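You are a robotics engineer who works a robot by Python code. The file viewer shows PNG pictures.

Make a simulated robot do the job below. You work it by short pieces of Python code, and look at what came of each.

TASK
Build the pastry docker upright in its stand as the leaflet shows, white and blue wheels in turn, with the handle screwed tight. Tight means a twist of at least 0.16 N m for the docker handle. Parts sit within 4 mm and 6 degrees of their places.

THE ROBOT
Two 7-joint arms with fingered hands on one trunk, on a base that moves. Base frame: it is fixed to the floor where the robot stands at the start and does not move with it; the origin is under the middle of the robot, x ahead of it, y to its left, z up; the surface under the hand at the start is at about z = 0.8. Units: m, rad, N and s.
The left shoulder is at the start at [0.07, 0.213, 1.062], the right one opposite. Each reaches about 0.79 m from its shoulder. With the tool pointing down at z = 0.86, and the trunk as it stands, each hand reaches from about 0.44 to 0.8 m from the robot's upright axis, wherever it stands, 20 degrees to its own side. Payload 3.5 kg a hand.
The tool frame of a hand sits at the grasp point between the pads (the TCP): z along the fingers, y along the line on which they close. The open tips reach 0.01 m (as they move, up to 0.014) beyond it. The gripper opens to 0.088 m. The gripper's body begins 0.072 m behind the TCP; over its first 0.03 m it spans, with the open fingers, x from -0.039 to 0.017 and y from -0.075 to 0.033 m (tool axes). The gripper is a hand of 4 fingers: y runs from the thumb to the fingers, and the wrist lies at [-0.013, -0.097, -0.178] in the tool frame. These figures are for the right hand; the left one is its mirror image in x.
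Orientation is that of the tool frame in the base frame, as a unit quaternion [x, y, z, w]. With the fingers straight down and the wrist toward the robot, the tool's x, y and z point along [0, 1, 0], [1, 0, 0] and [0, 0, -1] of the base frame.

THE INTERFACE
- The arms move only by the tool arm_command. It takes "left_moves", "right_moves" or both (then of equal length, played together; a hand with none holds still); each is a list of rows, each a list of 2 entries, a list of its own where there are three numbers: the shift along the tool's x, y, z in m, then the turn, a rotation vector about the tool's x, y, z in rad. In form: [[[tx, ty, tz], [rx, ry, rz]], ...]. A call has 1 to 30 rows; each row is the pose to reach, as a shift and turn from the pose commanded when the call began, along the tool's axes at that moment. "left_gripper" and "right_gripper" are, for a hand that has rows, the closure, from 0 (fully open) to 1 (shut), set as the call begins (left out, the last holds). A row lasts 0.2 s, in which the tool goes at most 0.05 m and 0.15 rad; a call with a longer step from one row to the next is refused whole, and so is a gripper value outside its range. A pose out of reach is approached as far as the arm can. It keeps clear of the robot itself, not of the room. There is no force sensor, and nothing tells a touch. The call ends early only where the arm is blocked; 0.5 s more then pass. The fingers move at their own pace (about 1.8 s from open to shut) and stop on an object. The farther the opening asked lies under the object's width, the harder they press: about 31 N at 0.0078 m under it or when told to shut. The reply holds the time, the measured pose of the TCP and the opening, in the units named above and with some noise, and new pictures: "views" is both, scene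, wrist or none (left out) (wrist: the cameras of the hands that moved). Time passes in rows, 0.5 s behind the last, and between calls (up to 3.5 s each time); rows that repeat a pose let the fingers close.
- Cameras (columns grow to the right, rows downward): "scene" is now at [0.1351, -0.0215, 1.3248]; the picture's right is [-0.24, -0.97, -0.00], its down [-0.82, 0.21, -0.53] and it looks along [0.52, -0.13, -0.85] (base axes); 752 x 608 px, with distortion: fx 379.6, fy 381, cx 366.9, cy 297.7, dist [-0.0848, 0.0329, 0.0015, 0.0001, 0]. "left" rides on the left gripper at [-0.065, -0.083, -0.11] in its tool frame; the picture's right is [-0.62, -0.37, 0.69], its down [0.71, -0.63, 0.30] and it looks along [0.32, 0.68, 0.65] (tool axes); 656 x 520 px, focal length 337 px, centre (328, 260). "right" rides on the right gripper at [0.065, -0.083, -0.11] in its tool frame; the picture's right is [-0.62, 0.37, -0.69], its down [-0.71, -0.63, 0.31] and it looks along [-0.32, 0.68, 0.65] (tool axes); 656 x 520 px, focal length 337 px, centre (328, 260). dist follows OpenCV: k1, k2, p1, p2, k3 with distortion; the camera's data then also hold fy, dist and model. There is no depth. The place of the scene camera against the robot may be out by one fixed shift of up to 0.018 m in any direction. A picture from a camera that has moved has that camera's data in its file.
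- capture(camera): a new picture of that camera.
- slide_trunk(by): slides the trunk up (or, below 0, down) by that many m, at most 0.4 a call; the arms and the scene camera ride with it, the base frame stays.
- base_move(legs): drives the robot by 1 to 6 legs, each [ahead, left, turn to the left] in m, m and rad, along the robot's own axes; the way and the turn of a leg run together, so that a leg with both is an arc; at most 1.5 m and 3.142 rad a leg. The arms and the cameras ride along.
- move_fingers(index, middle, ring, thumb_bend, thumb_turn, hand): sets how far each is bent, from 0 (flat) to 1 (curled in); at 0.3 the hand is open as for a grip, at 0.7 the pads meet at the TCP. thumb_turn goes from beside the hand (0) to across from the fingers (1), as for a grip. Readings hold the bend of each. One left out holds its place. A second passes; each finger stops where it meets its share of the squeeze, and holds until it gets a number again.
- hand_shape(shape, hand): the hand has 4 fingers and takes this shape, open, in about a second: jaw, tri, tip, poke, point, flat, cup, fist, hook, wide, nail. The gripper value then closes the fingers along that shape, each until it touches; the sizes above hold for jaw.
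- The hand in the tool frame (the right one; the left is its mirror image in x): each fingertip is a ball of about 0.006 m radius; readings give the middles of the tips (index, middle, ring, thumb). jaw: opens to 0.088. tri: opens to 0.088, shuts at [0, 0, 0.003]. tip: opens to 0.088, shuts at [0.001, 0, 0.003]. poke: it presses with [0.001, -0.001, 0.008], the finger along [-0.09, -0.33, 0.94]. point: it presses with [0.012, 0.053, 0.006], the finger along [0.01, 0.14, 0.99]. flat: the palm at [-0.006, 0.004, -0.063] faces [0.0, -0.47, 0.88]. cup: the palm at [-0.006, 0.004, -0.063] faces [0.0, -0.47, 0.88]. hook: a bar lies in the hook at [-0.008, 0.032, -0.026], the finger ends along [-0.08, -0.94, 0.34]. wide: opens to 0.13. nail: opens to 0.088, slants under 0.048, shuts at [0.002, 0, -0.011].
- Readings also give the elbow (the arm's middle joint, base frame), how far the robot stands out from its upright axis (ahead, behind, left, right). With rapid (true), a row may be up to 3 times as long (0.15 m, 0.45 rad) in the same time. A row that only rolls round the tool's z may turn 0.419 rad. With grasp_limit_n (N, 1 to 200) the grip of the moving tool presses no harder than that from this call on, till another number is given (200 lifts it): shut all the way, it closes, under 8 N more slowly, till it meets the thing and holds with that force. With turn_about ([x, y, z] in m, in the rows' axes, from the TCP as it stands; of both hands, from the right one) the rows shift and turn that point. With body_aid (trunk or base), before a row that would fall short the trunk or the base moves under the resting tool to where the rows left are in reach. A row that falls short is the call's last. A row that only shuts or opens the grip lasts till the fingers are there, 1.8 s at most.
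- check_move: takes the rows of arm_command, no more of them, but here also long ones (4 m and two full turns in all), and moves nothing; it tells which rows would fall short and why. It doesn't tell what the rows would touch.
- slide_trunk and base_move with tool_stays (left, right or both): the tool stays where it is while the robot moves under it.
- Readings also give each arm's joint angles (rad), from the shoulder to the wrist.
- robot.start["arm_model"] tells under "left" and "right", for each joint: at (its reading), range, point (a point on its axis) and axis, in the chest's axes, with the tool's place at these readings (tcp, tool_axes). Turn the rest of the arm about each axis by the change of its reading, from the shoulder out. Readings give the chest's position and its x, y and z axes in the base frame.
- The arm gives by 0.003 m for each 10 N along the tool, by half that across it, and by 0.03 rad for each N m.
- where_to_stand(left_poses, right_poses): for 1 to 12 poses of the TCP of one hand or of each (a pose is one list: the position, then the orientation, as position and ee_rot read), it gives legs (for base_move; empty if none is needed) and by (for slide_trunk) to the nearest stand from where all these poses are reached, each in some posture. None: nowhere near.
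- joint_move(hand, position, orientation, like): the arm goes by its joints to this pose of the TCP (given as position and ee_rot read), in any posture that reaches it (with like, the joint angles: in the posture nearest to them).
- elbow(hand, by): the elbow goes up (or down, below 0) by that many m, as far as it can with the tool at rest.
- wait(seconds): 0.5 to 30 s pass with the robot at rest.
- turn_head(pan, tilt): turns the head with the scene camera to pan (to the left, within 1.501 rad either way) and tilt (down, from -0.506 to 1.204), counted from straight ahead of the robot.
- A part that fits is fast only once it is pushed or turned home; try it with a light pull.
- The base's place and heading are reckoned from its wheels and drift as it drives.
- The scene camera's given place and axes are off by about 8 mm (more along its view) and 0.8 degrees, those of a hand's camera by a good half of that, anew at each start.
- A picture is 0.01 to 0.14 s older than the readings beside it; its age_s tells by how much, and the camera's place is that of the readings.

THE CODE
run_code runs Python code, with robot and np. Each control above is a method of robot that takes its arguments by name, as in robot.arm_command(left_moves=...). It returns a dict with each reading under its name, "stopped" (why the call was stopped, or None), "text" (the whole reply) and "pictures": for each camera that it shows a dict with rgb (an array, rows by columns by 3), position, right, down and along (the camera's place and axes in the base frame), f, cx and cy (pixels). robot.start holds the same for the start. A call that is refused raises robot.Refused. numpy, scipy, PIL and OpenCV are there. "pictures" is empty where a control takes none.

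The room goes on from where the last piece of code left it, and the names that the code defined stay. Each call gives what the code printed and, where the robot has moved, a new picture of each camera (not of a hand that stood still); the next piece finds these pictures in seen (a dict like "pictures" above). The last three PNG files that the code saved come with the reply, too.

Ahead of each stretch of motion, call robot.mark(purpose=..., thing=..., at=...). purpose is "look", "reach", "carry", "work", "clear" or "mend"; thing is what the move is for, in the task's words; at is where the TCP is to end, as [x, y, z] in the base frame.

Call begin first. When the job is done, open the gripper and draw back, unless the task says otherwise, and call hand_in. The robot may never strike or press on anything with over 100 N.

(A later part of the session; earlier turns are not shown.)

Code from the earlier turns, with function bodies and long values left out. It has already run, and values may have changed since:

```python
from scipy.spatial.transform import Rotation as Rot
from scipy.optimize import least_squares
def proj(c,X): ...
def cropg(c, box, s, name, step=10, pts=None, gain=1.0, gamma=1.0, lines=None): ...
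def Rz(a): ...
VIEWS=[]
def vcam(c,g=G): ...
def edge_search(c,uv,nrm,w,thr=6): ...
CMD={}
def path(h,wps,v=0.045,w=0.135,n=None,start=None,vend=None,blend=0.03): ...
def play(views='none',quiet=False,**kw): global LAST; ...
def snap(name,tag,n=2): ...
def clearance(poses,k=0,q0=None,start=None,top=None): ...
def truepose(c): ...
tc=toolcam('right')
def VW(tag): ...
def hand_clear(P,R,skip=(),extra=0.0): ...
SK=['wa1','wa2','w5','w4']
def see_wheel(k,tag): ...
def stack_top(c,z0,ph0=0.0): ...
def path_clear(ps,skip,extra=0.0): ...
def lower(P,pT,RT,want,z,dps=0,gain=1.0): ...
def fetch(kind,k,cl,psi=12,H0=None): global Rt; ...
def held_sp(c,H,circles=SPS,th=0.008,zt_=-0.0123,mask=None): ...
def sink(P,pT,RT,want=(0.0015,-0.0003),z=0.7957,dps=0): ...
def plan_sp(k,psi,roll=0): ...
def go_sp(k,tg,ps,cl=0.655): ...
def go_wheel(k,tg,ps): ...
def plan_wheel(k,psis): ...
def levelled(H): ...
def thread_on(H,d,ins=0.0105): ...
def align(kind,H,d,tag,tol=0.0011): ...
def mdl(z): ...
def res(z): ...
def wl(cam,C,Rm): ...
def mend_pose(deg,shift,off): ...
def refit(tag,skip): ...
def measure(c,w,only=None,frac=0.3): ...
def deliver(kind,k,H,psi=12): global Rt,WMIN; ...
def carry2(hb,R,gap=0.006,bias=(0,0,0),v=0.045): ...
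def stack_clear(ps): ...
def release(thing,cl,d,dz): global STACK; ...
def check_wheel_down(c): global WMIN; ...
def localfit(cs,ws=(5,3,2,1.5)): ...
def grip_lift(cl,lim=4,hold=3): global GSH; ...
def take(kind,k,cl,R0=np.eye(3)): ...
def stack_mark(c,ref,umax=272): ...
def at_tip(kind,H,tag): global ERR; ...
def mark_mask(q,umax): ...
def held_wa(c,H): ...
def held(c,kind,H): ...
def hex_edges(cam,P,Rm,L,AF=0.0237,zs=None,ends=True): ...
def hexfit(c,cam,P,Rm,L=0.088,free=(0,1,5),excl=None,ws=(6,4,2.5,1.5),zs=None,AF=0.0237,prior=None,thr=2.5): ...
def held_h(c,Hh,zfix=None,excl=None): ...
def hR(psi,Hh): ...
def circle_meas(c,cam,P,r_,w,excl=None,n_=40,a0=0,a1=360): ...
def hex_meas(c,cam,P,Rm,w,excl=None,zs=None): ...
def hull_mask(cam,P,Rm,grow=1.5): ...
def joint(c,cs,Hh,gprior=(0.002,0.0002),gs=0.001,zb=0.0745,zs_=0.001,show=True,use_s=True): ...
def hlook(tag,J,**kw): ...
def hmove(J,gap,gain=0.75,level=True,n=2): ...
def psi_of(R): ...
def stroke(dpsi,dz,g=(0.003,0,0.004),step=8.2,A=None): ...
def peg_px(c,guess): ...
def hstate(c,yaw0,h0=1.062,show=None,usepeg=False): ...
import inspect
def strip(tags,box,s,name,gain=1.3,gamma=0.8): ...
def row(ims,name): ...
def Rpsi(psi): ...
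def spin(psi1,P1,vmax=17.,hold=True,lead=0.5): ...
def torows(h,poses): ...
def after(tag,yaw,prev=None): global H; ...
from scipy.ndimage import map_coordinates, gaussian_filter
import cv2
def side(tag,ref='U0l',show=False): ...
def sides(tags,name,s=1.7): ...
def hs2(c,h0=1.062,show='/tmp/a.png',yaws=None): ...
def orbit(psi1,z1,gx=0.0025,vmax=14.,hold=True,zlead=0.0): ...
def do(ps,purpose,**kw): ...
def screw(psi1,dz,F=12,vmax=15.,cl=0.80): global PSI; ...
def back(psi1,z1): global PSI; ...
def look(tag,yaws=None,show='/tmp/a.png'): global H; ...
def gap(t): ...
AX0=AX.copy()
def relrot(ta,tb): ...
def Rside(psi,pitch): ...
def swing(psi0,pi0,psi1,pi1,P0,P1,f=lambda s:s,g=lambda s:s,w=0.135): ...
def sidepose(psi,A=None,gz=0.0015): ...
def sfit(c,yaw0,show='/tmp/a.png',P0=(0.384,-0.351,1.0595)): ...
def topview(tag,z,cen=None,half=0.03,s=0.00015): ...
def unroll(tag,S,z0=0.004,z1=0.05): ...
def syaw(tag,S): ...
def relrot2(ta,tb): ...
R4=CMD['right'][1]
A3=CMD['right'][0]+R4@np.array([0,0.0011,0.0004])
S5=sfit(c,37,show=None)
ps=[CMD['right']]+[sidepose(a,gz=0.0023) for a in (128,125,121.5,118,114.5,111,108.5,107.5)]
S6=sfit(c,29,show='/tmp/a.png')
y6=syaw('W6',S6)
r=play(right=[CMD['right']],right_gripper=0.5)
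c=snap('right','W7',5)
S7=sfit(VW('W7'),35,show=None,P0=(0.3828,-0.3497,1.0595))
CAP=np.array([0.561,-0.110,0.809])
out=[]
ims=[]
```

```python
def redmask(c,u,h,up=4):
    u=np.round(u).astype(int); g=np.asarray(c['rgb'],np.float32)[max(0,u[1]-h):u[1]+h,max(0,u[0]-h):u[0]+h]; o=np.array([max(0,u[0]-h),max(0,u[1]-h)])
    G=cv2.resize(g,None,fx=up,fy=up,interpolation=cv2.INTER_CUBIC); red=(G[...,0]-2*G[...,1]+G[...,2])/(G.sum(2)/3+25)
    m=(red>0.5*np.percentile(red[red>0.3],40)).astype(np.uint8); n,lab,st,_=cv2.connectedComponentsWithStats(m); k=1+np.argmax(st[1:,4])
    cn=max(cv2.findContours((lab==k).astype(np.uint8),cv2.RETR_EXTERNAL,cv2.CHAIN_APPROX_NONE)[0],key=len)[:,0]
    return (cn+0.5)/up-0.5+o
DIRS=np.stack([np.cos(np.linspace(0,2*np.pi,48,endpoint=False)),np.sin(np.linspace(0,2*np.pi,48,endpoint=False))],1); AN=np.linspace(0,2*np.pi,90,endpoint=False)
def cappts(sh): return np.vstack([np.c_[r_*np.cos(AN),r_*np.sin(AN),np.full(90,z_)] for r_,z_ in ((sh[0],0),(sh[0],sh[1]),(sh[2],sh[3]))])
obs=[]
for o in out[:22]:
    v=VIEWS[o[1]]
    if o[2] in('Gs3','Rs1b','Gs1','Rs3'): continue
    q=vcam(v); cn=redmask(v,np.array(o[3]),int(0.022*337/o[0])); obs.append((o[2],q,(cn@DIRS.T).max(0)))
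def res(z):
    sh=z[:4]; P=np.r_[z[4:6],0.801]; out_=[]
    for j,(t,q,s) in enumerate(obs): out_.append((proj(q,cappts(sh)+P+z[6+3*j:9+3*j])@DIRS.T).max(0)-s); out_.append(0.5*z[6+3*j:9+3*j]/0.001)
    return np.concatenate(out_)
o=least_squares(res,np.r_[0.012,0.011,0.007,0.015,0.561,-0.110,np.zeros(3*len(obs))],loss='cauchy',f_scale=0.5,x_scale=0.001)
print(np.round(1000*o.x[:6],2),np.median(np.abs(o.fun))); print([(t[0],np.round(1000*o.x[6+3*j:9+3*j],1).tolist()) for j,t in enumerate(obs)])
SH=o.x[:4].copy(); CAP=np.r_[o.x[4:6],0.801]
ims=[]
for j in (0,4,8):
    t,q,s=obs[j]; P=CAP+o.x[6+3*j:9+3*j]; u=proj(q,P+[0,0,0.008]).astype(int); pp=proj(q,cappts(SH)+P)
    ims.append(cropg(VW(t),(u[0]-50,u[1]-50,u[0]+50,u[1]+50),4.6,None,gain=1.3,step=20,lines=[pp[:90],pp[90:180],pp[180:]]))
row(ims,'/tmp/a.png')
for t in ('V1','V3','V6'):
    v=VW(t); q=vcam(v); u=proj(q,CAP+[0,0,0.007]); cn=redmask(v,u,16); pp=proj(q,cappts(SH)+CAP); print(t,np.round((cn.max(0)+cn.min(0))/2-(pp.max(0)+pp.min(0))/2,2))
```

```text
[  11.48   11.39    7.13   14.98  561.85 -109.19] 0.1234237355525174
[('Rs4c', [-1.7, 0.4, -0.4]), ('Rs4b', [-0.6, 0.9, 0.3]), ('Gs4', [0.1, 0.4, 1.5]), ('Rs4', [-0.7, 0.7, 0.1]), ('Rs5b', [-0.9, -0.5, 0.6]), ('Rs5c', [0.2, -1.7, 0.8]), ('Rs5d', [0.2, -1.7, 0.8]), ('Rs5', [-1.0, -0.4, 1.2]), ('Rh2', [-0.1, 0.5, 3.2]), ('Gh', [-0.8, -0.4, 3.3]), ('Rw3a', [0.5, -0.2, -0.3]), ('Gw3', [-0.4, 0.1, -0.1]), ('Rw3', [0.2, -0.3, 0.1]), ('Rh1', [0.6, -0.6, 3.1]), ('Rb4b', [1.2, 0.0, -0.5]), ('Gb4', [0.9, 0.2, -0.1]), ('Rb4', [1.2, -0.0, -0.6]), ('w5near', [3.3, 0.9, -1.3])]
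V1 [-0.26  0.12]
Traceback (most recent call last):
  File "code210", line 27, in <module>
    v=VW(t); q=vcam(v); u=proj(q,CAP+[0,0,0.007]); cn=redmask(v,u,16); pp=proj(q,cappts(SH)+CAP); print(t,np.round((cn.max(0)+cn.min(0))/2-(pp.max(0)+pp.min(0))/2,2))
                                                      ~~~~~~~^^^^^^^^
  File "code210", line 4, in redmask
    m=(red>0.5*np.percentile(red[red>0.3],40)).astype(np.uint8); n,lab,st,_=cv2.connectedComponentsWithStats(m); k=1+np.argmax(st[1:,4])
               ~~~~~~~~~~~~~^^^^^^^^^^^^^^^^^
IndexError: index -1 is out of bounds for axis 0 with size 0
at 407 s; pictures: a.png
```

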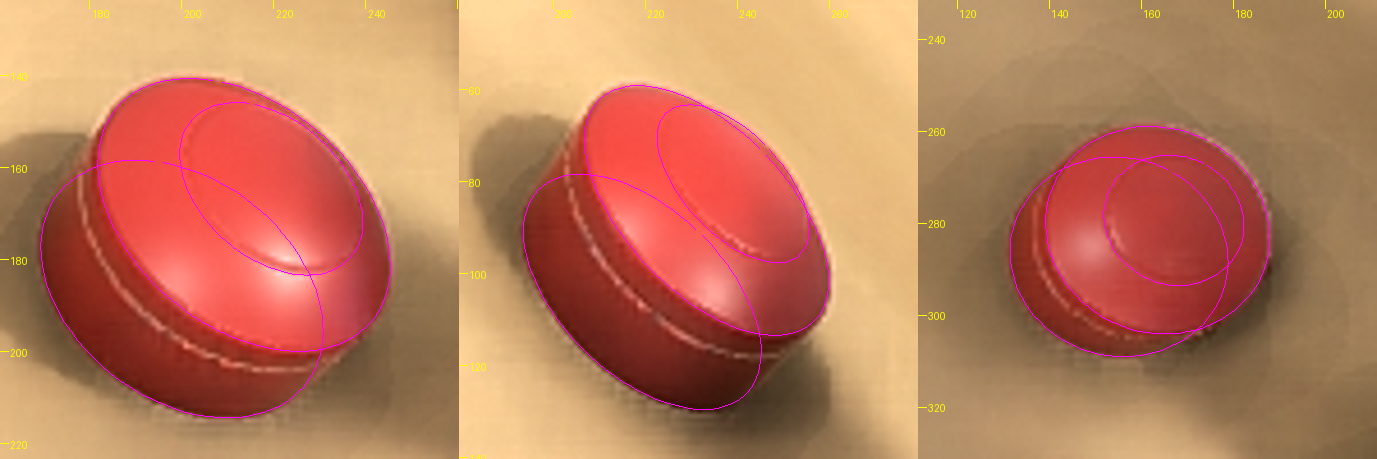

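```python
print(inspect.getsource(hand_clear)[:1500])
TOP=np.array([*AX0,1.158])
def hand_pts():
    pts=[]
    for x in (0.0075,-0.0075):
        for a,b in (((x,0.028,0.003),(x,0.040,-0.02)),((x,0.040,-0.02),(x,0.030,-0.075))): pts+=[(np.array(a)+t*(np.array(b)-a),0.008) for t in np.linspace(0,1,6)]
    for a,b in (((0,-0.029,0.003),(0,-0.045,-0.02)),((0,-0.045,-0.02),(0,-0.04,-0.075))): pts+=[(np.array(a)+t*(np.array(b)-a),0.009) for t in np.linspace(0,1,6)]
    pts+=[(np.array(p),r) for p,r in (((-0.021,-0.005,-0.047),0.007),((-0.021,0.012,-0.035),0.008),((-0.021,0.027,-0.04),0.008),((-0.01,-0.02,-0.09),0.04),((-0.01,-0.05,-0.125),0.04),((-0.013,-0.097,-0.178),0.045),((0.065,-0.083,-0.11),0.03),((0.04,-0.09,-0.15),0.03))]
    return np.array([p for p,r in pts]),np.array([r for p,r in pts])
HP,HR=hand_pts()
def docker_clear(ps):
    out=[]
    for P,R in ps:
        X=HP@R.T+P; r=np.linalg.norm(X[:,:2]-AX0,axis=1); d=[]
        for rad,z1 in ((0.028,1.047),(0.0138,1.147),(0.003,1.157)): d.append(np.hypot(np.maximum(r-rad,0),np.maximum(X[:,2]-z1,0))-HR)
        out.append(np.min(d))
    return np.round(1000*np.array(out)).astype(int)
def to_cap(psic):
    return path('right',[((0.381,-0.350,1.168),Rside(102,-68)),((0.388,-0.342,1.200),Rside(88,-45)),((0.45,-0.255,1.185),Rside(45,-15)),((0.535,-0.145,1.01),Rside(psic+8,0)),((*CAP[:2],0.90),Rpsi(psic)),((*CAP[:2],0.838),Rpsi(psic))],v=0.045,blend=0.025)
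for psic in (-35,-20,0,20):
    ps=to_cap(psic); r=robot.check_move(right_moves=torows('right',ps)) if len(ps)<=30 else {'text':'long'}
    print(psic,len(ps),r['text'].split('\n')[0][:160]); print('   ',clearance(ps+[(np.r_[CAP[:2],0.811],Rpsi(psic))],0.3,top=TOP)[0]); print('   ',docker_clear(ps))
```

```text
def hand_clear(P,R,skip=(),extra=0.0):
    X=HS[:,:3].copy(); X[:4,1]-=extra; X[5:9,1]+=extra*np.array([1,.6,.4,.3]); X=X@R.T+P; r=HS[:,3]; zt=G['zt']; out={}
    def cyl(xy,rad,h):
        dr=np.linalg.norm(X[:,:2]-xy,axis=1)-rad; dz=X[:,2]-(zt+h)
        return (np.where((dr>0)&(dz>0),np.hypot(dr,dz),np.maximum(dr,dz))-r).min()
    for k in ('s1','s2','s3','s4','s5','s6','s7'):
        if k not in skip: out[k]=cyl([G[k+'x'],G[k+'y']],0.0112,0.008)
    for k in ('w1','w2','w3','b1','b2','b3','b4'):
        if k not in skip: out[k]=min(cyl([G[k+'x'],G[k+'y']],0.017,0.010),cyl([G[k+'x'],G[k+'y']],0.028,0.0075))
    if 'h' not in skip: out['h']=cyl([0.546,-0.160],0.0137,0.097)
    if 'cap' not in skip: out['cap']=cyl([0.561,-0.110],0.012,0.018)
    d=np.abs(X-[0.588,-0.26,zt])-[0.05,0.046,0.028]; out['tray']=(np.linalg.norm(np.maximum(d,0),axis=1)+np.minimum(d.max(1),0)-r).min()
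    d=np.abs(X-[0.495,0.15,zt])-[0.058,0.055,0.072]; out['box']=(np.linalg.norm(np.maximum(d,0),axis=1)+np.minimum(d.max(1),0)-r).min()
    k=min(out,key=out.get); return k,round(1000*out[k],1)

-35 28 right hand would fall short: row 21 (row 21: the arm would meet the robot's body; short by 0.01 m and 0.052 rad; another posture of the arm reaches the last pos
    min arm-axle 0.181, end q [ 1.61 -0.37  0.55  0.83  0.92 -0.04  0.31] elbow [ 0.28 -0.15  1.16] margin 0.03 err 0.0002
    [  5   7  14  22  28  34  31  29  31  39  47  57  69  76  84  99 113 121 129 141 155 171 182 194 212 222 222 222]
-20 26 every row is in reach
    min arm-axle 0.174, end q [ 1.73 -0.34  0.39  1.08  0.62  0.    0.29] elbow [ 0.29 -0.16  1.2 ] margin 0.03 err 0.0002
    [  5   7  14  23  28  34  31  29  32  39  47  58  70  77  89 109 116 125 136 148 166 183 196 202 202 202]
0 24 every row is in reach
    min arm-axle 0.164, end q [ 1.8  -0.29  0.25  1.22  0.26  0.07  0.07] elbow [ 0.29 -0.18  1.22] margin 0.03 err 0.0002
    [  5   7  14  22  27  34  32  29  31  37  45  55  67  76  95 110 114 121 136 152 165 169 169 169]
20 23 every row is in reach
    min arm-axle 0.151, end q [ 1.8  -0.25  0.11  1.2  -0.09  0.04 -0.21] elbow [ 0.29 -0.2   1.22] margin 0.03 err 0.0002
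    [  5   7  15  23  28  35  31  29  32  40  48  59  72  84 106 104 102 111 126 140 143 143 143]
at 407 s; pictures: scene
```

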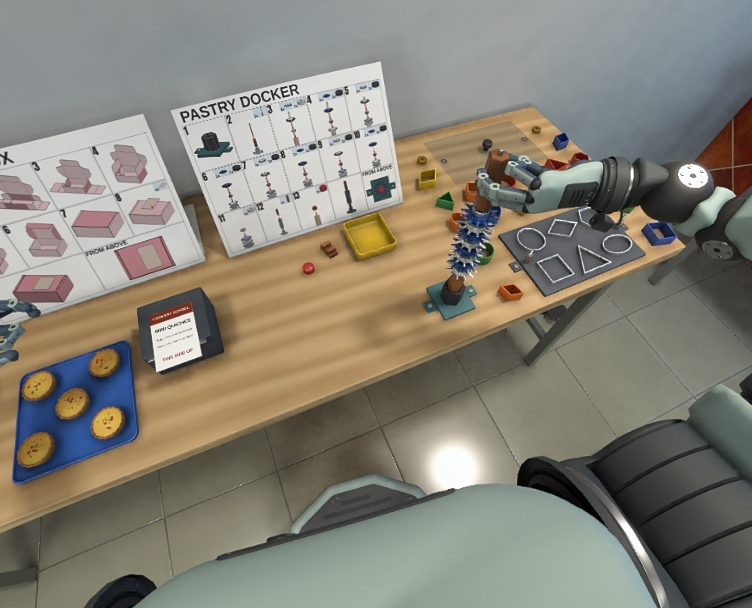

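```python
def capfit(c,P0,Rm=None,free=(0,1),show='/tmp/a.png',excl=None,sh=None,prior=None):
    q=vcam(c); sh=SH if sh is None else sh; Rm=np.eye(3) if Rm is None else Rm; u=proj(q,P0+Rm@[0,0,0.007]); D=np.linalg.norm(P0-q['position'])
    cn=redmask(c,u,int(0.024*q['f']/D)); s=(cn@DIRS.T).max(0)
    def un(z): P=np.array(P0,float); P[list(free)]+=z; return P
    o=least_squares(lambda z:(proj(q,cappts(sh)@Rm.T+un(z))@DIRS.T).max(0)-s,np.zeros(len(free)),loss='cauchy',f_scale=0.4,x_scale=0.001); P=un(o.x); pp=proj(q,cappts(sh)@Rm.T+P); u=u.astype(int)
    if show: cropg(c,(u[0]-80,u[1]-70,u[0]+80,u[1]+70),6,show,gain=1.3,step=20,lines=[pp[:90],pp[90:180],pp[180:]])
    return P,float(np.median(np.abs(o.fun)))
PSC=10.
ps=to_cap(PSC); r=robot.check_move(right_moves=torows('right',ps)); print(len(ps),r['text'].split('\n')[0])
assert 'every row' in r['text']
robot.mark(purpose='reach',thing='cap',at=[float(CAP[0]),float(CAP[1]),0.8112])
r=play(right=ps,right_gripper=0.55,grasp_limit_n=15); print(r['right_fingertips'])
c=snap('right','C0',3); c['skip']=tuple(SK); localfit([c]); pT,RT=truepose(c)
P,e=capfit(c,CAP); print('cap',P,e,'pT',pT,'in tool',np.round(1000*RT.T@(P-pT),1),'tilt',np.round(RT[:,2],3))
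P3,e=capfit(c,CAP,free=(0,1,2),show=None); print(P3,e)
```

```text
23 every row is in reach
right t 412.5 at [ 0.5607 -0.1114  0.8354] err mm [-1.2 -2.2 -2.6] rot mrad [-4. -2.  5.] w 0.039 q [1.899, -0.218, 0.251, 1.314, 0.115, 0.072, -0.122] elb [0.2846, -0.1987, 1.2449] chest z 1.1765
[[0.007, 0.0265, 0.0021], [-0.0075, 0.0264, 0.0043], [-0.0208, -0.0067, -0.0467], [0.0005, -0.0259, 0.0026]]
 (no landmarks)
cap [ 0.5623 -0.1092  0.801 ] 0.22094935330733279 pT [ 0.5624 -0.1109  0.8366] in tool [ 1.8  0.3 35.6] tilt [-0.001 -0.005 -1.   ]
[ 0.5614 -0.1087  0.8024] 0.09651621976347258
at 412 s; pictures: scene, right, a.png
```

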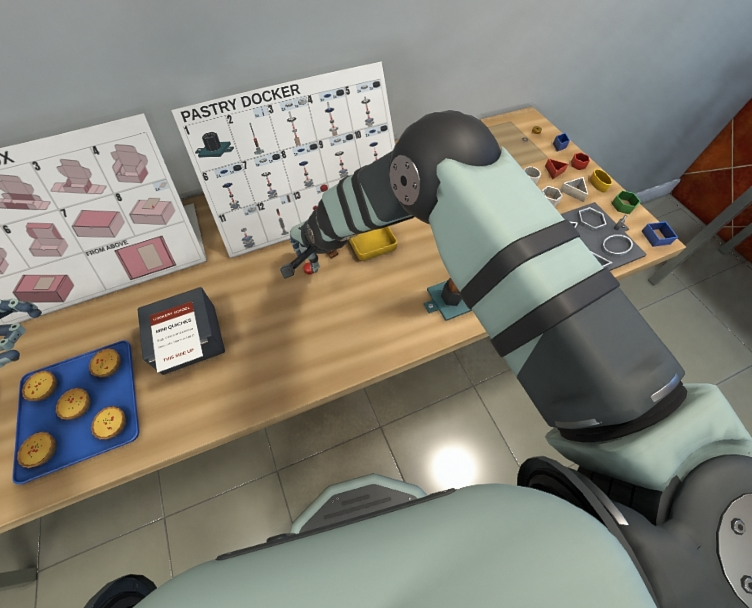

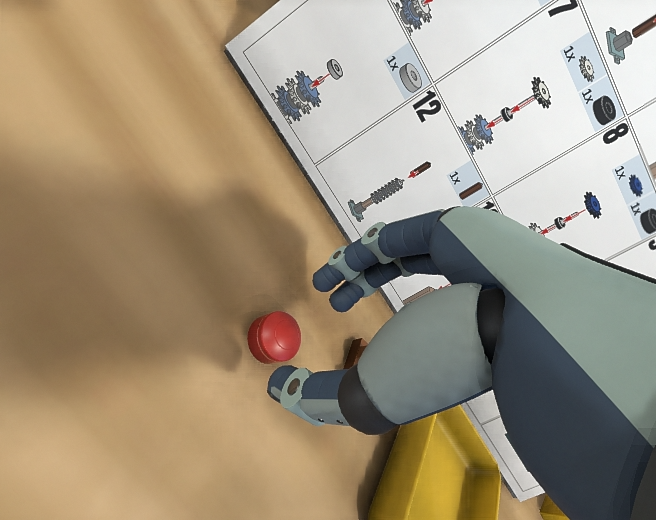

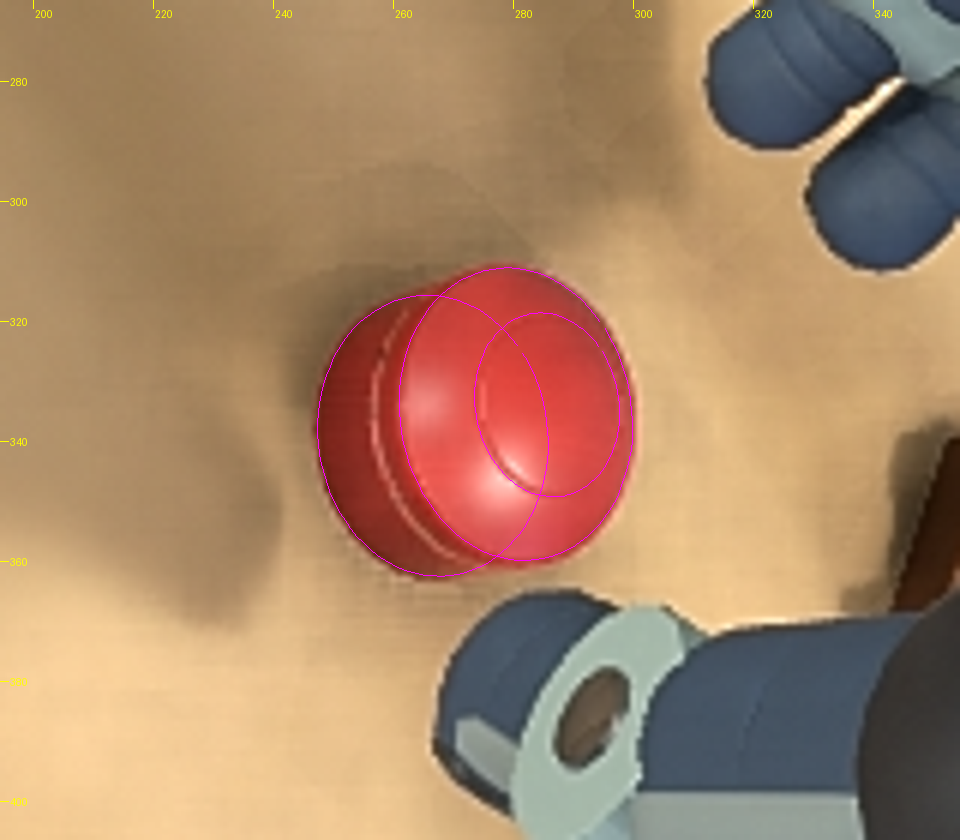

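```python
p0,R0_=CMD['right']; tg=p0+R0_@np.array([0.0015,0,0]); tg[2]=0.8128
ps=path('right',[(tg,R0_)],n=3); ps=[(np.r_[tg[:2],p[2]],R) for p,R in ps]
r=play(right=ps)
r=play(right=[CMD['right']],right_gripper=0.81,grasp_limit_n=16); print(r['right_fingertips'])
c=snap('right','C1',3); pT,RT=truepose(c)
P,e=capfit(c,CAP); print('cap',P,e,'pT',pT,'in tool',np.round(1000*RT.T@(P-pT),1))
```

```text
right t 413.6 at [ 0.56   -0.1093  0.8136] err mm [-1.6 -1.6  0.8] rot mrad [-3. -0.  2.] w 0.039 q [1.822, -0.213, 0.269, 1.262, 0.138, 0.096, -0.154] elb [0.294, -0.1999, 1.2238] chest z 1.1777
right t 414.9 at [ 0.5599 -0.109   0.8135] err mm [-1.7 -1.3  0.7] rot mrad [-4.  1.  5.] w 0.0223 q [1.822, -0.213, 0.267, 1.264, 0.138, 0.096, -0.152] elb [0.2887, -0.2015, 1.2229] chest z 1.1774
[[0.0071, 0.0149, 0.0034], [-0.0071, 0.0143, 0.0028], [-0.0213, -0.0054, -0.0495], [0.0008, -0.0154, 0.0003]]
cap [ 0.5623 -0.1093  0.801 ] 0.3930865018862306 pT [ 0.5612 -0.1086  0.8129] in tool [-0.8  0.9 11.9]
at 415 s; pictures: scene, right, a.png
```

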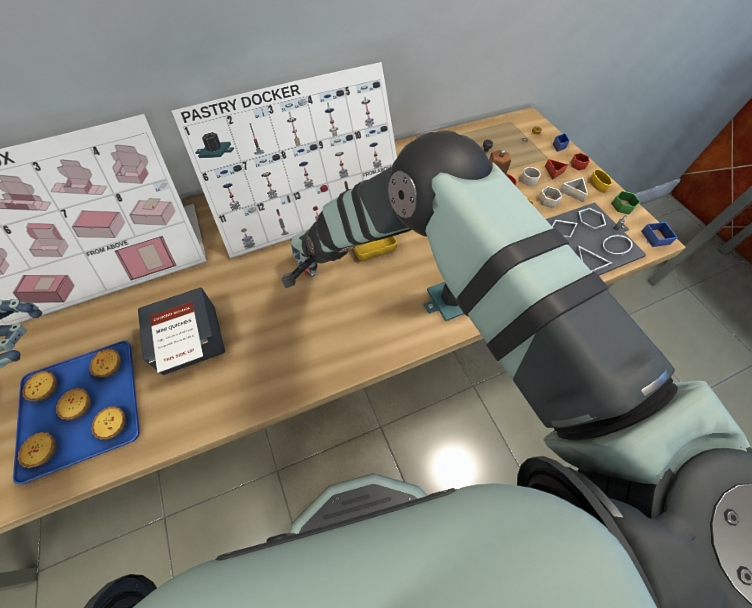

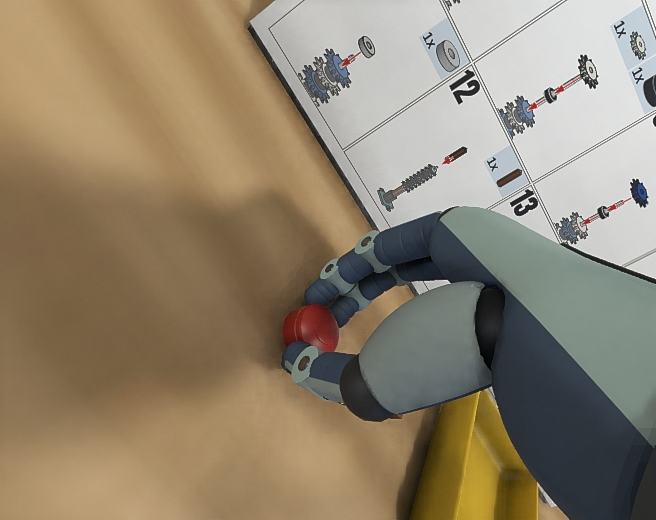

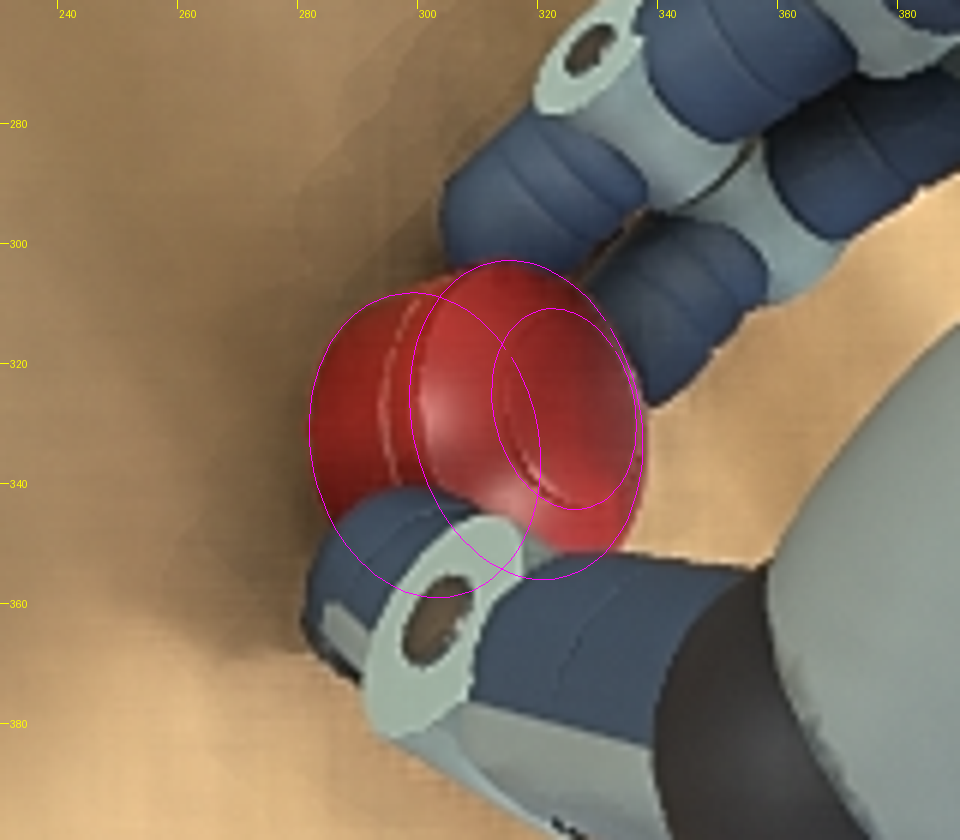

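```python
p0,R0_=CMD['right']
robot.mark(purpose='carry',thing='cap',at=[float(AX0[0]),float(AX0[1]),1.158])
r=play(right=[(p0+[0,0,z],R0_) for z in (0.004,0.012,0.02)]); print(r['right_fingertips'])
c=snap('right','C2',3); pT,RT=truepose(c)
def caphand(c,x0=None,show='/tmp/a.png',free_tilt=True):
    """cap pose in the tool frame, from its outline and its top circles"""
    q=dict(tc); x=np.array([0,0,0.011,0,0.]) if x0 is None else np.array(x0); g=gaussian_filter(np.asarray(c['rgb'],float),(0.5,0.5,0))
    un=lambda x:(x[:3],Rot.from_rotvec([x[3],x[4],0]).as_matrix()@np.diag([1,-1,-1.]))
    cn=redmask(c,proj(q,x[:3]-[0,0,0.007]),42); s=(cn@DIRS.T).max(0); ext=cn[np.argmax(cn@DIRS.T,0)]
    ok=(ext[:,1]<338)|((ext[:,0]>333)&(ext[:,1]<346))
    a=np.linspace(0,2*np.pi,72,endpoint=False); ring=lambda r_,z_,a:np.c_[r_*np.cos(a),r_*np.sin(a),np.full(len(a),z_)]
    for it in range(3):
        P,Rm=un(x); X=ring(SH[0],0.0086,a); nrm=(X*[1,1,0])@Rm.T; W=X@Rm.T+P; vis=((q['position']-W)*nrm).sum(1)/np.linalg.norm(q['position']-W,axis=1)/SH[0]>0.25
        u=proj(q,W); vis&=u[:,1]<338; Xs=X[vis]; u=u[vis]; d=proj(q,(Xs+[0,0,0.001])@Rm.T+P)-u; d/=np.linalg.norm(d,axis=1)[:,None]; ss=np.arange(-2.5,2.51,0.25)
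        pr=np.stack([map_coordinates(g[...,1],[u[:,1]+t*d[:,1],u[:,0]+t*d[:,0]],order=3) for t in ss],1); m=u+d*ss[np.argmax(pr,1)][:,None]
        def res(x):
            P,Rm=un(x); return np.r_[((proj(q,cappts(SH)@Rm.T+P)@DIRS.T).max(0)-s)[ok],0.7*((proj(q,Xs@Rm.T+P)-m)*d).sum(1),0.3*x[3:]/(0.05 if free_tilt else 0.001),0.5*(x[:2]-[0,0.0003])/0.001]
        o=least_squares(res,x,loss='cauchy',f_scale=0.4,x_scale=[1e-3]*3+[0.05]*2); x=o.x
    P,Rm=un(x); pp=proj(q,cappts(SH)@Rm.T+P); print(' cap bottom in tool',np.round(1000*P,2),'axis tilt deg',np.round(np.degrees(-Rm[:2,2]),1),'e',round(np.median(np.abs(o.fun)),2))
    if show: cropg(c,(240,265,390,400),6,show,gain=1.4,step=20,lines=[pp[:90],pp[90:180],pp[180:]],pts=m)
    return x,P,Rm
x1,_,_=caphand(VW('C1'),show='/tmp/b.png'); xc,Pc,Rc_=caphand(c)
```

```text
right t 416.0 at [ 0.5614 -0.1076  0.8334] err mm [-0.2  0.1  0.6] rot mrad [-4.  1.  5.] w 0.0191 q [1.883, -0.208, 0.281, 1.307, 0.143, 0.08, -0.143] elb [0.2903, -0.2028, 1.2395] chest z 1.1774
[[0.0063, 0.0144, 0.0027], [-0.0071, 0.0143, 0.0028], [-0.0213, -0.0038, -0.0544], [0.0009, -0.0148, 0.0016]]
 cap bottom in tool [-0.55  0.27 11.25] axis tilt deg [-0.4 -1.7] e 0.19
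 cap bottom in tool [-0.89  0.36 11.93] axis tilt deg [-0.8 -1.1] e 0.14
at 416 s; pictures: scene, right, b.png, a.png
```

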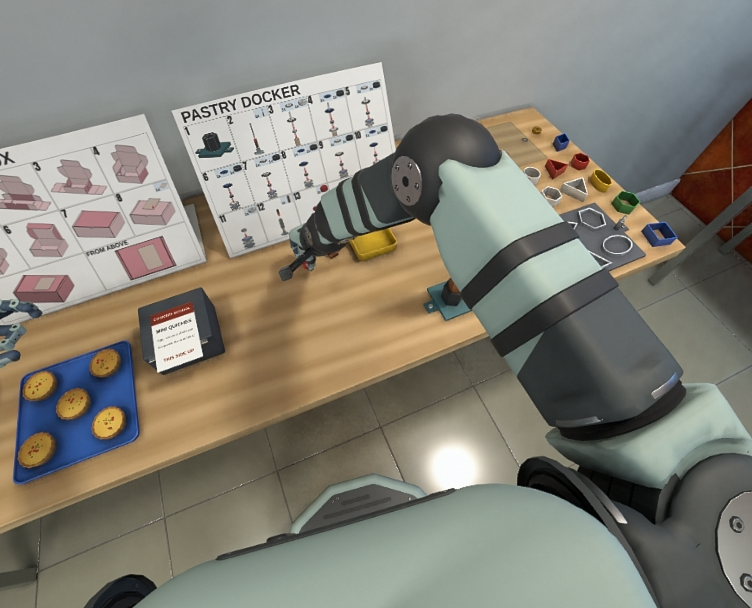

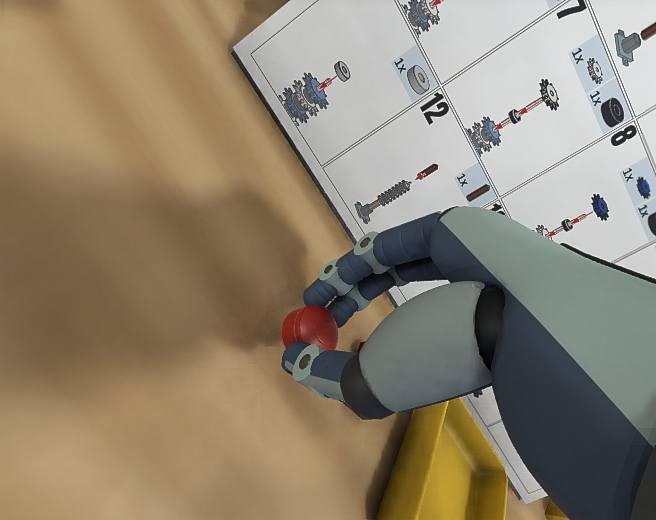

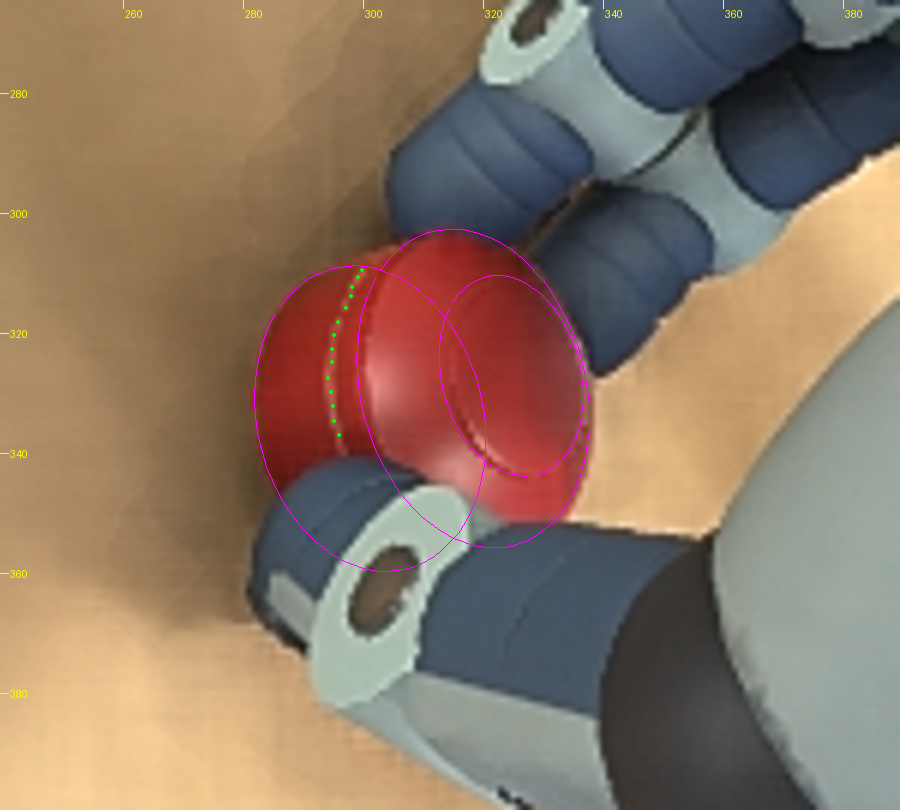

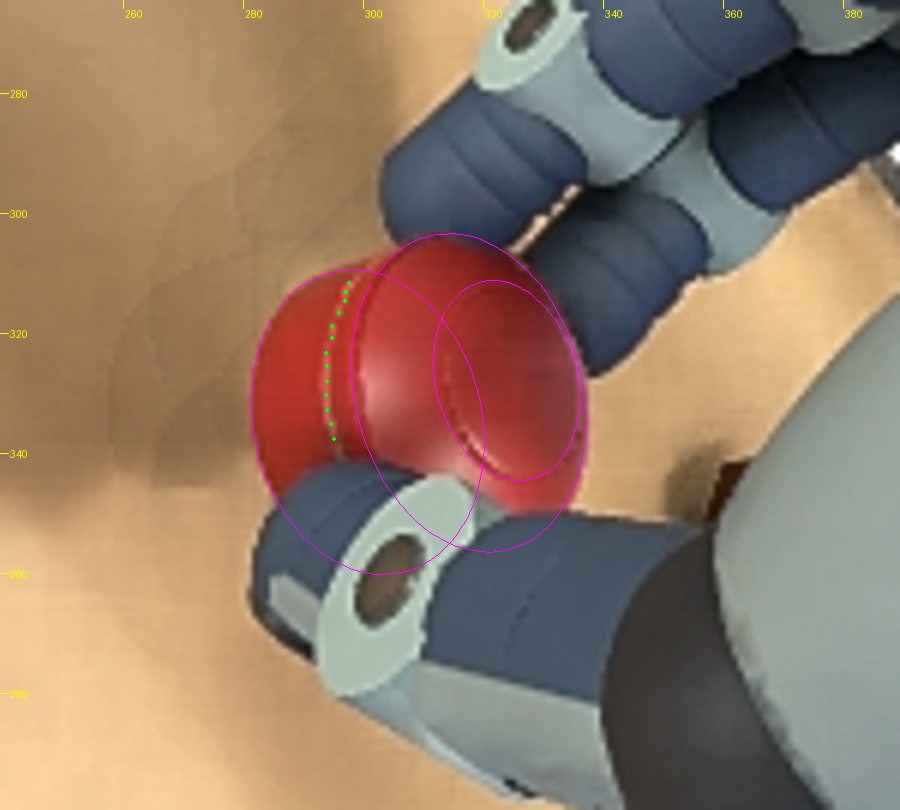

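```python
PSC=40.; R1=Rpsi(PSC); tg=np.array([0.3833,-0.3498,1.1845])-R1@np.array([Pc[0],Pc[1],0])
ps=path('right',[((0.557,-0.114,0.92),Rpsi(12)),((0.525,-0.16,1.09),Rpsi(22)),((0.455,-0.255,1.205),Rpsi(33)),((tg[0]+0.008,tg[1]+0.01,1.205),R1),(tg,R1)],v=0.04,blend=0.03)
r=robot.check_move(right_moves=torows('right',ps)); print(len(ps),r['text'].split('\n')[0]); print(docker_clear(ps)); print(clearance(ps,0.3,top=TOP)[0])
assert 'every row' in r['text']
r=play(right=ps); print(r['right_fingertips'])
c=snap('right','C3',4); cs=snap('scene','C3s',4); cl=snap('left','C3l',6)
xc,Pc,Rc_=caphand(c,xc,show=None)
cropg(c,(170,260,370,420),5.5,'/tmp/a.png',gain=1.4); cropg(cs,(470,105,540,180),12,'/tmp/b.png',gain=1.2)
```

```text
16 every row is in reach
[153 150 151 141 131 128 134 138 131 108  94  76  50  36  30  27]
min arm-axle 0.170, end q [ 2.93  0.85  0.45  1.75  0.69 -0.8  -1.35] elbow [ 0.04 -0.45  1.37] margin 0.03 err 0.0002
right t 419.7 at [ 0.3827 -0.3487  1.1881] err mm [0.2 0.6 3.6] rot mrad [0. 0. 4.] w 0.0189 q [2.955, 0.241, -0.431, 1.744, -0.742, -0.801, -0.7] elb [0.0655, -0.3171, 1.4529] chest z 1.1754
[[0.0063, 0.0144, 0.0027], [-0.0071, 0.0143, 0.0028], [-0.0219, -0.0024, -0.0551], [0.0003, -0.0152, 0.0011]]
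 cap bottom in tool [-2.33  0.17 12.66] axis tilt deg [-5.  -1.3] e 0.29
at 420 s; pictures: scene, right, a.png, b.png
```

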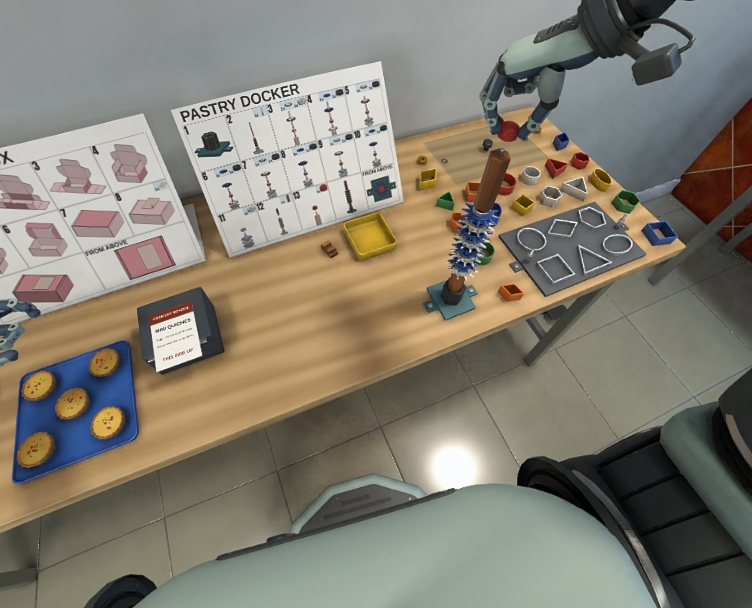

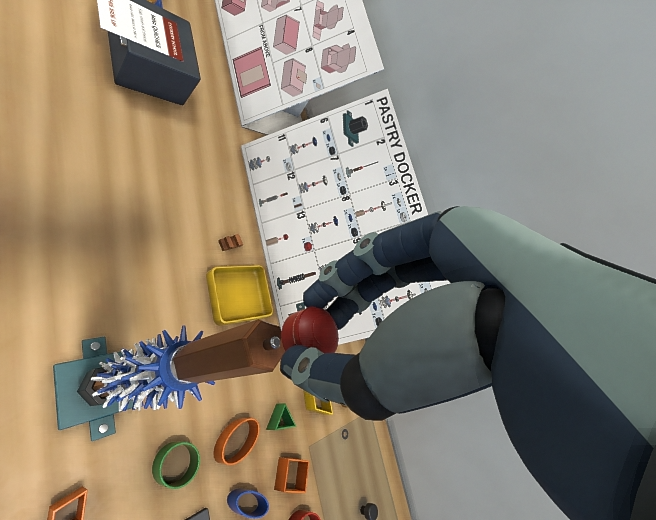

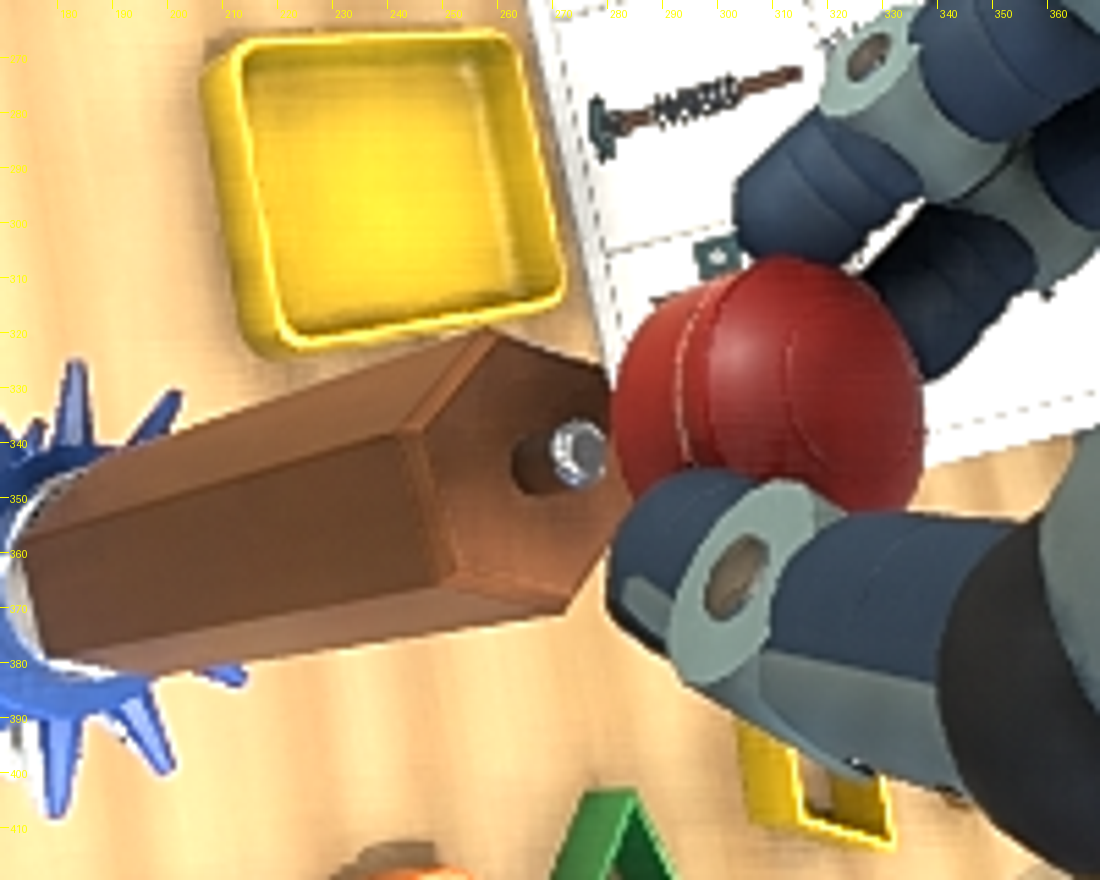

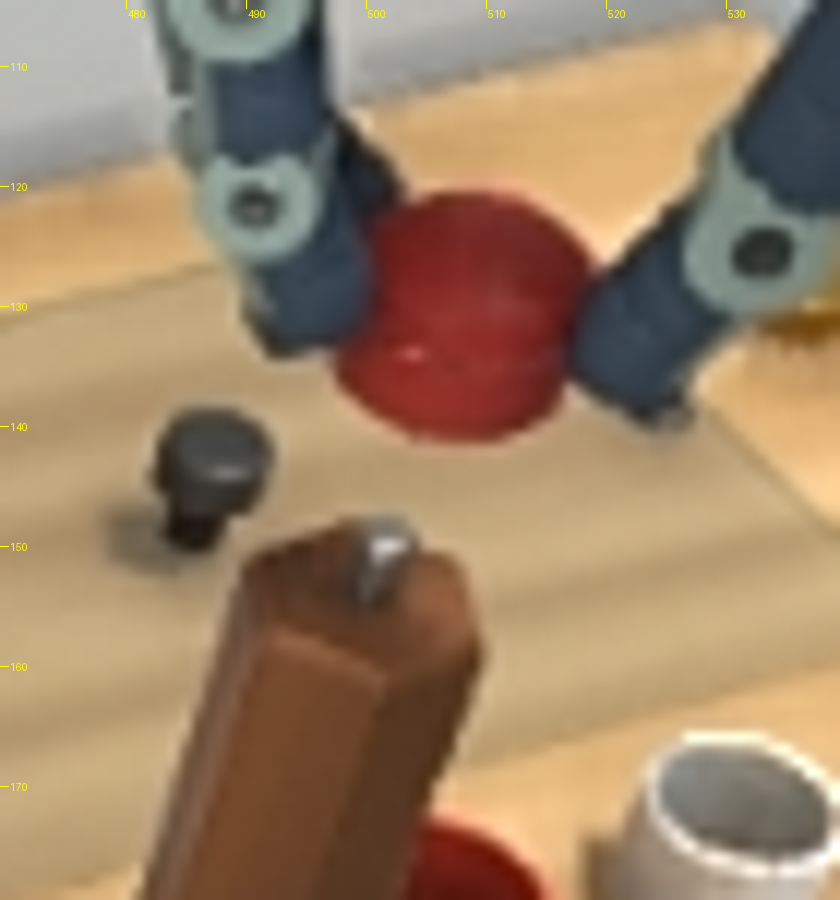

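```python
CH=0.0013; RH=0.0238/np.sqrt(3)
def hexring(r_,z_): return np.array([[r_*np.cos(k*np.pi/3),r_*np.sin(k*np.pi/3),z_] for k in range(6)])
HO=hexring(RH,-CH); HI=hexring(RH-CH/np.cos(np.pi/6),0); HL=hexring(RH,-0.045)
def top_meas(c,q,P,Rm,w,excl=None,near=True):
    """edge points of the handle's top end (frame: middle of the top face)"""
    V=np.vstack([HO,HI,HL]); uv=proj(q,V@Rm.T+P); hull=cv2.convexHull(uv.astype(np.float32),returnPoints=False)[:,0]; segs=[]
    for a,b in zip(hull,np.roll(hull,-1)):
        if a>=12 and b>=12: continue
        if np.linalg.norm(V[a]-V[b])>0.005: segs.append((V[a],V[b]))
    X=[];D=[]
    for a,b in segs:
        for t in np.linspace(0.15,0.85,10 if np.linalg.norm(b-a)>0.02 else 6): X.append(a+t*(b-a)); D.append((b-a)*0.01)
    X=np.array(X);D=np.array(D); u=proj(q,X@Rm.T+P); t=proj(q,(X+D)@Rm.T+P)-u; t/=np.linalg.norm(t,axis=1)[:,None]; n=np.c_[-t[:,1],t[:,0]]
    m,ok=edge_search(c,u,n,w,5)
    if excl is not None: ok&=~excl(u)
    return X[ok],m[ok],n[ok]
def capjoint(c,cs,xc,Ptop,yaw=35.,pegpx=None,show=True):
    pT,RT=truepose(c); qh=vcam(c); qs=vcam(cs); xc,Pc,Rc_=caphand(c,xc,show='/tmp/c.png' if show else None)
    Wc=pT+RT@Pc; RW=RT@Rc_; u=proj(qs,Wc+RW[:,2]*0.007); cn=redmask(cs,u,15); s=(cn@DIRS.T).max(0); ext=cn[np.argmax(cn@DIRS.T,0)]
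    ok=np.abs(DIRS@np.array([0.26,-0.96]))>0.62
    z=np.zeros(10); un=lambda z:(Ptop+z[:3],Rz(yaw+np.degrees(z[3]*70)),z[4:7],z[7:10])
    o=least_squares(lambda d:np.r_[((proj(qs,cappts(SH)@RW.T+Wc-d)@DIRS.T).max(0)-s)[ok],0.3*d/0.003],np.zeros(3),loss='cauchy',f_scale=0.4,x_scale=1e-3); z[4:7]=o.x
    capm=hull_=cv2.convexHull(proj(qh,cappts(SH)@RW.T+Wc).astype(np.float32))
    exh=lambda uv:np.array([cv2.pointPolygonTest(capm,(float(a),float(b)),True)>-2.5 or (a>277 and b>343) for a,b in uv])
    caps_=cv2.convexHull(proj(qs,cappts(SH)@RW.T+Wc-z[4:7]).astype(np.float32))
    for w in (6,4,2.5,1.5):
        P1,R1,ds,dc=un(z); A=top_meas(c,qh,P1,R1,w,excl=exh); pgs=proj(qs,P1-ds+[0,0,0.006])
        B=top_meas(cs,qs,P1-ds,R1,min(w,2.5),excl=lambda uv:(np.linalg.norm(uv-pgs,axis=1)<4.5)|np.array([cv2.pointPolygonTest(caps_,(float(a),float(b)),True)>-2 for a,b in uv]))
        ray=(Wc-qh['position']); ray/=np.linalg.norm(ray)
        def res(z):
            P1,R1,ds,dc=un(z); f=lambda q,X,A:((proj(q,X)-A[1])*A[2]).sum(1)
            return np.r_[f(qh,A[0]@R1.T+P1,A),f(qs,B[0]@R1.T+P1-ds,B),0.7*((proj(qs,cappts(SH)@RW.T+Wc+dc-ds)@DIRS.T).max(0)-s)[ok],
                         2*(proj(qh,P1+[0,0,PEGH])-pegpx) if pegpx is not None else [],0.3*ds/0.003,0.3*(dc@ray)/0.0008,0.3*(dc-(dc@ray)*ray)/0.0001]
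        o=least_squares(res,z,loss='cauchy',f_scale=0.5,x_scale=1e-3); z=o.x
    P1,R1,ds,dc=un(z); rel=Wc+dc-P1
    print(' top',np.round(P1,4),'yaw',round(np.degrees(np.arctan2(R1[1,0],R1[0,0])),1),'cap bottom - top face mm',np.round(1000*rel,2),'cap lean',np.round(np.degrees(RW[:2,2]),1),'ds',np.round(1000*ds,1),'dc',np.round(1000*dc,1),'e',round(np.median(np.abs(o.fun)),2),'peg px',np.round(proj(qh,P1+[0,0,PEGH]),1))
    if show:
        L=lambda q,d:[proj(q,np.vstack([H_,H_[:1]])@R1.T+P1-d) for H_ in (HO,HI)]+[proj(q,cappts(SH)[i:i+90]@RW.T+Wc+dc-d) for i in (0,90,180)]+[proj(q,np.array([P1,P1+[0,0,0.009]])-d)]
        cropg(c,(215,280,355,395),7,'/tmp/a.png',gain=1.4,lines=L(qh,0),pts=A[1]); cropg(cs,(475,112,535,180),13,'/tmp/b.png',gain=1.2,lines=L(qs,ds),pts=B[1])
    return dict(xc=xc,top=P1,rel=rel,RW=RW,RT=RT,pT=pT,Pc=Pc,W=Wc+dc)
PEGH=0.0085
c=VW('C3'); c['skip']=tuple(SK+['A7']); localfit([c])
J=capjoint(c,VW('C3s'),xc,np.array([0.3838,-0.3503,1.1475]),pegpx=np.array([274.6,341.9])); print(J['pT'])
```

```text
cap bottom in tool [-2.29  0.18 12.63] axis tilt deg [-4.8 -0.9] e 0.31
 top [ 0.3829 -0.3497  1.1466] yaw 35.6 cap bottom - top face mm [ 0.86 -0.52 27.66] cap lean [-2.2  4.4] ds [-3.5  3.5  2.8] dc [ 0.4 -0.  -0.5] e 0.14 peg px [276.  342.1]
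[ 0.3818 -0.3485  1.1874]
at 420 s; pictures: c.png, a.png, b.png
```

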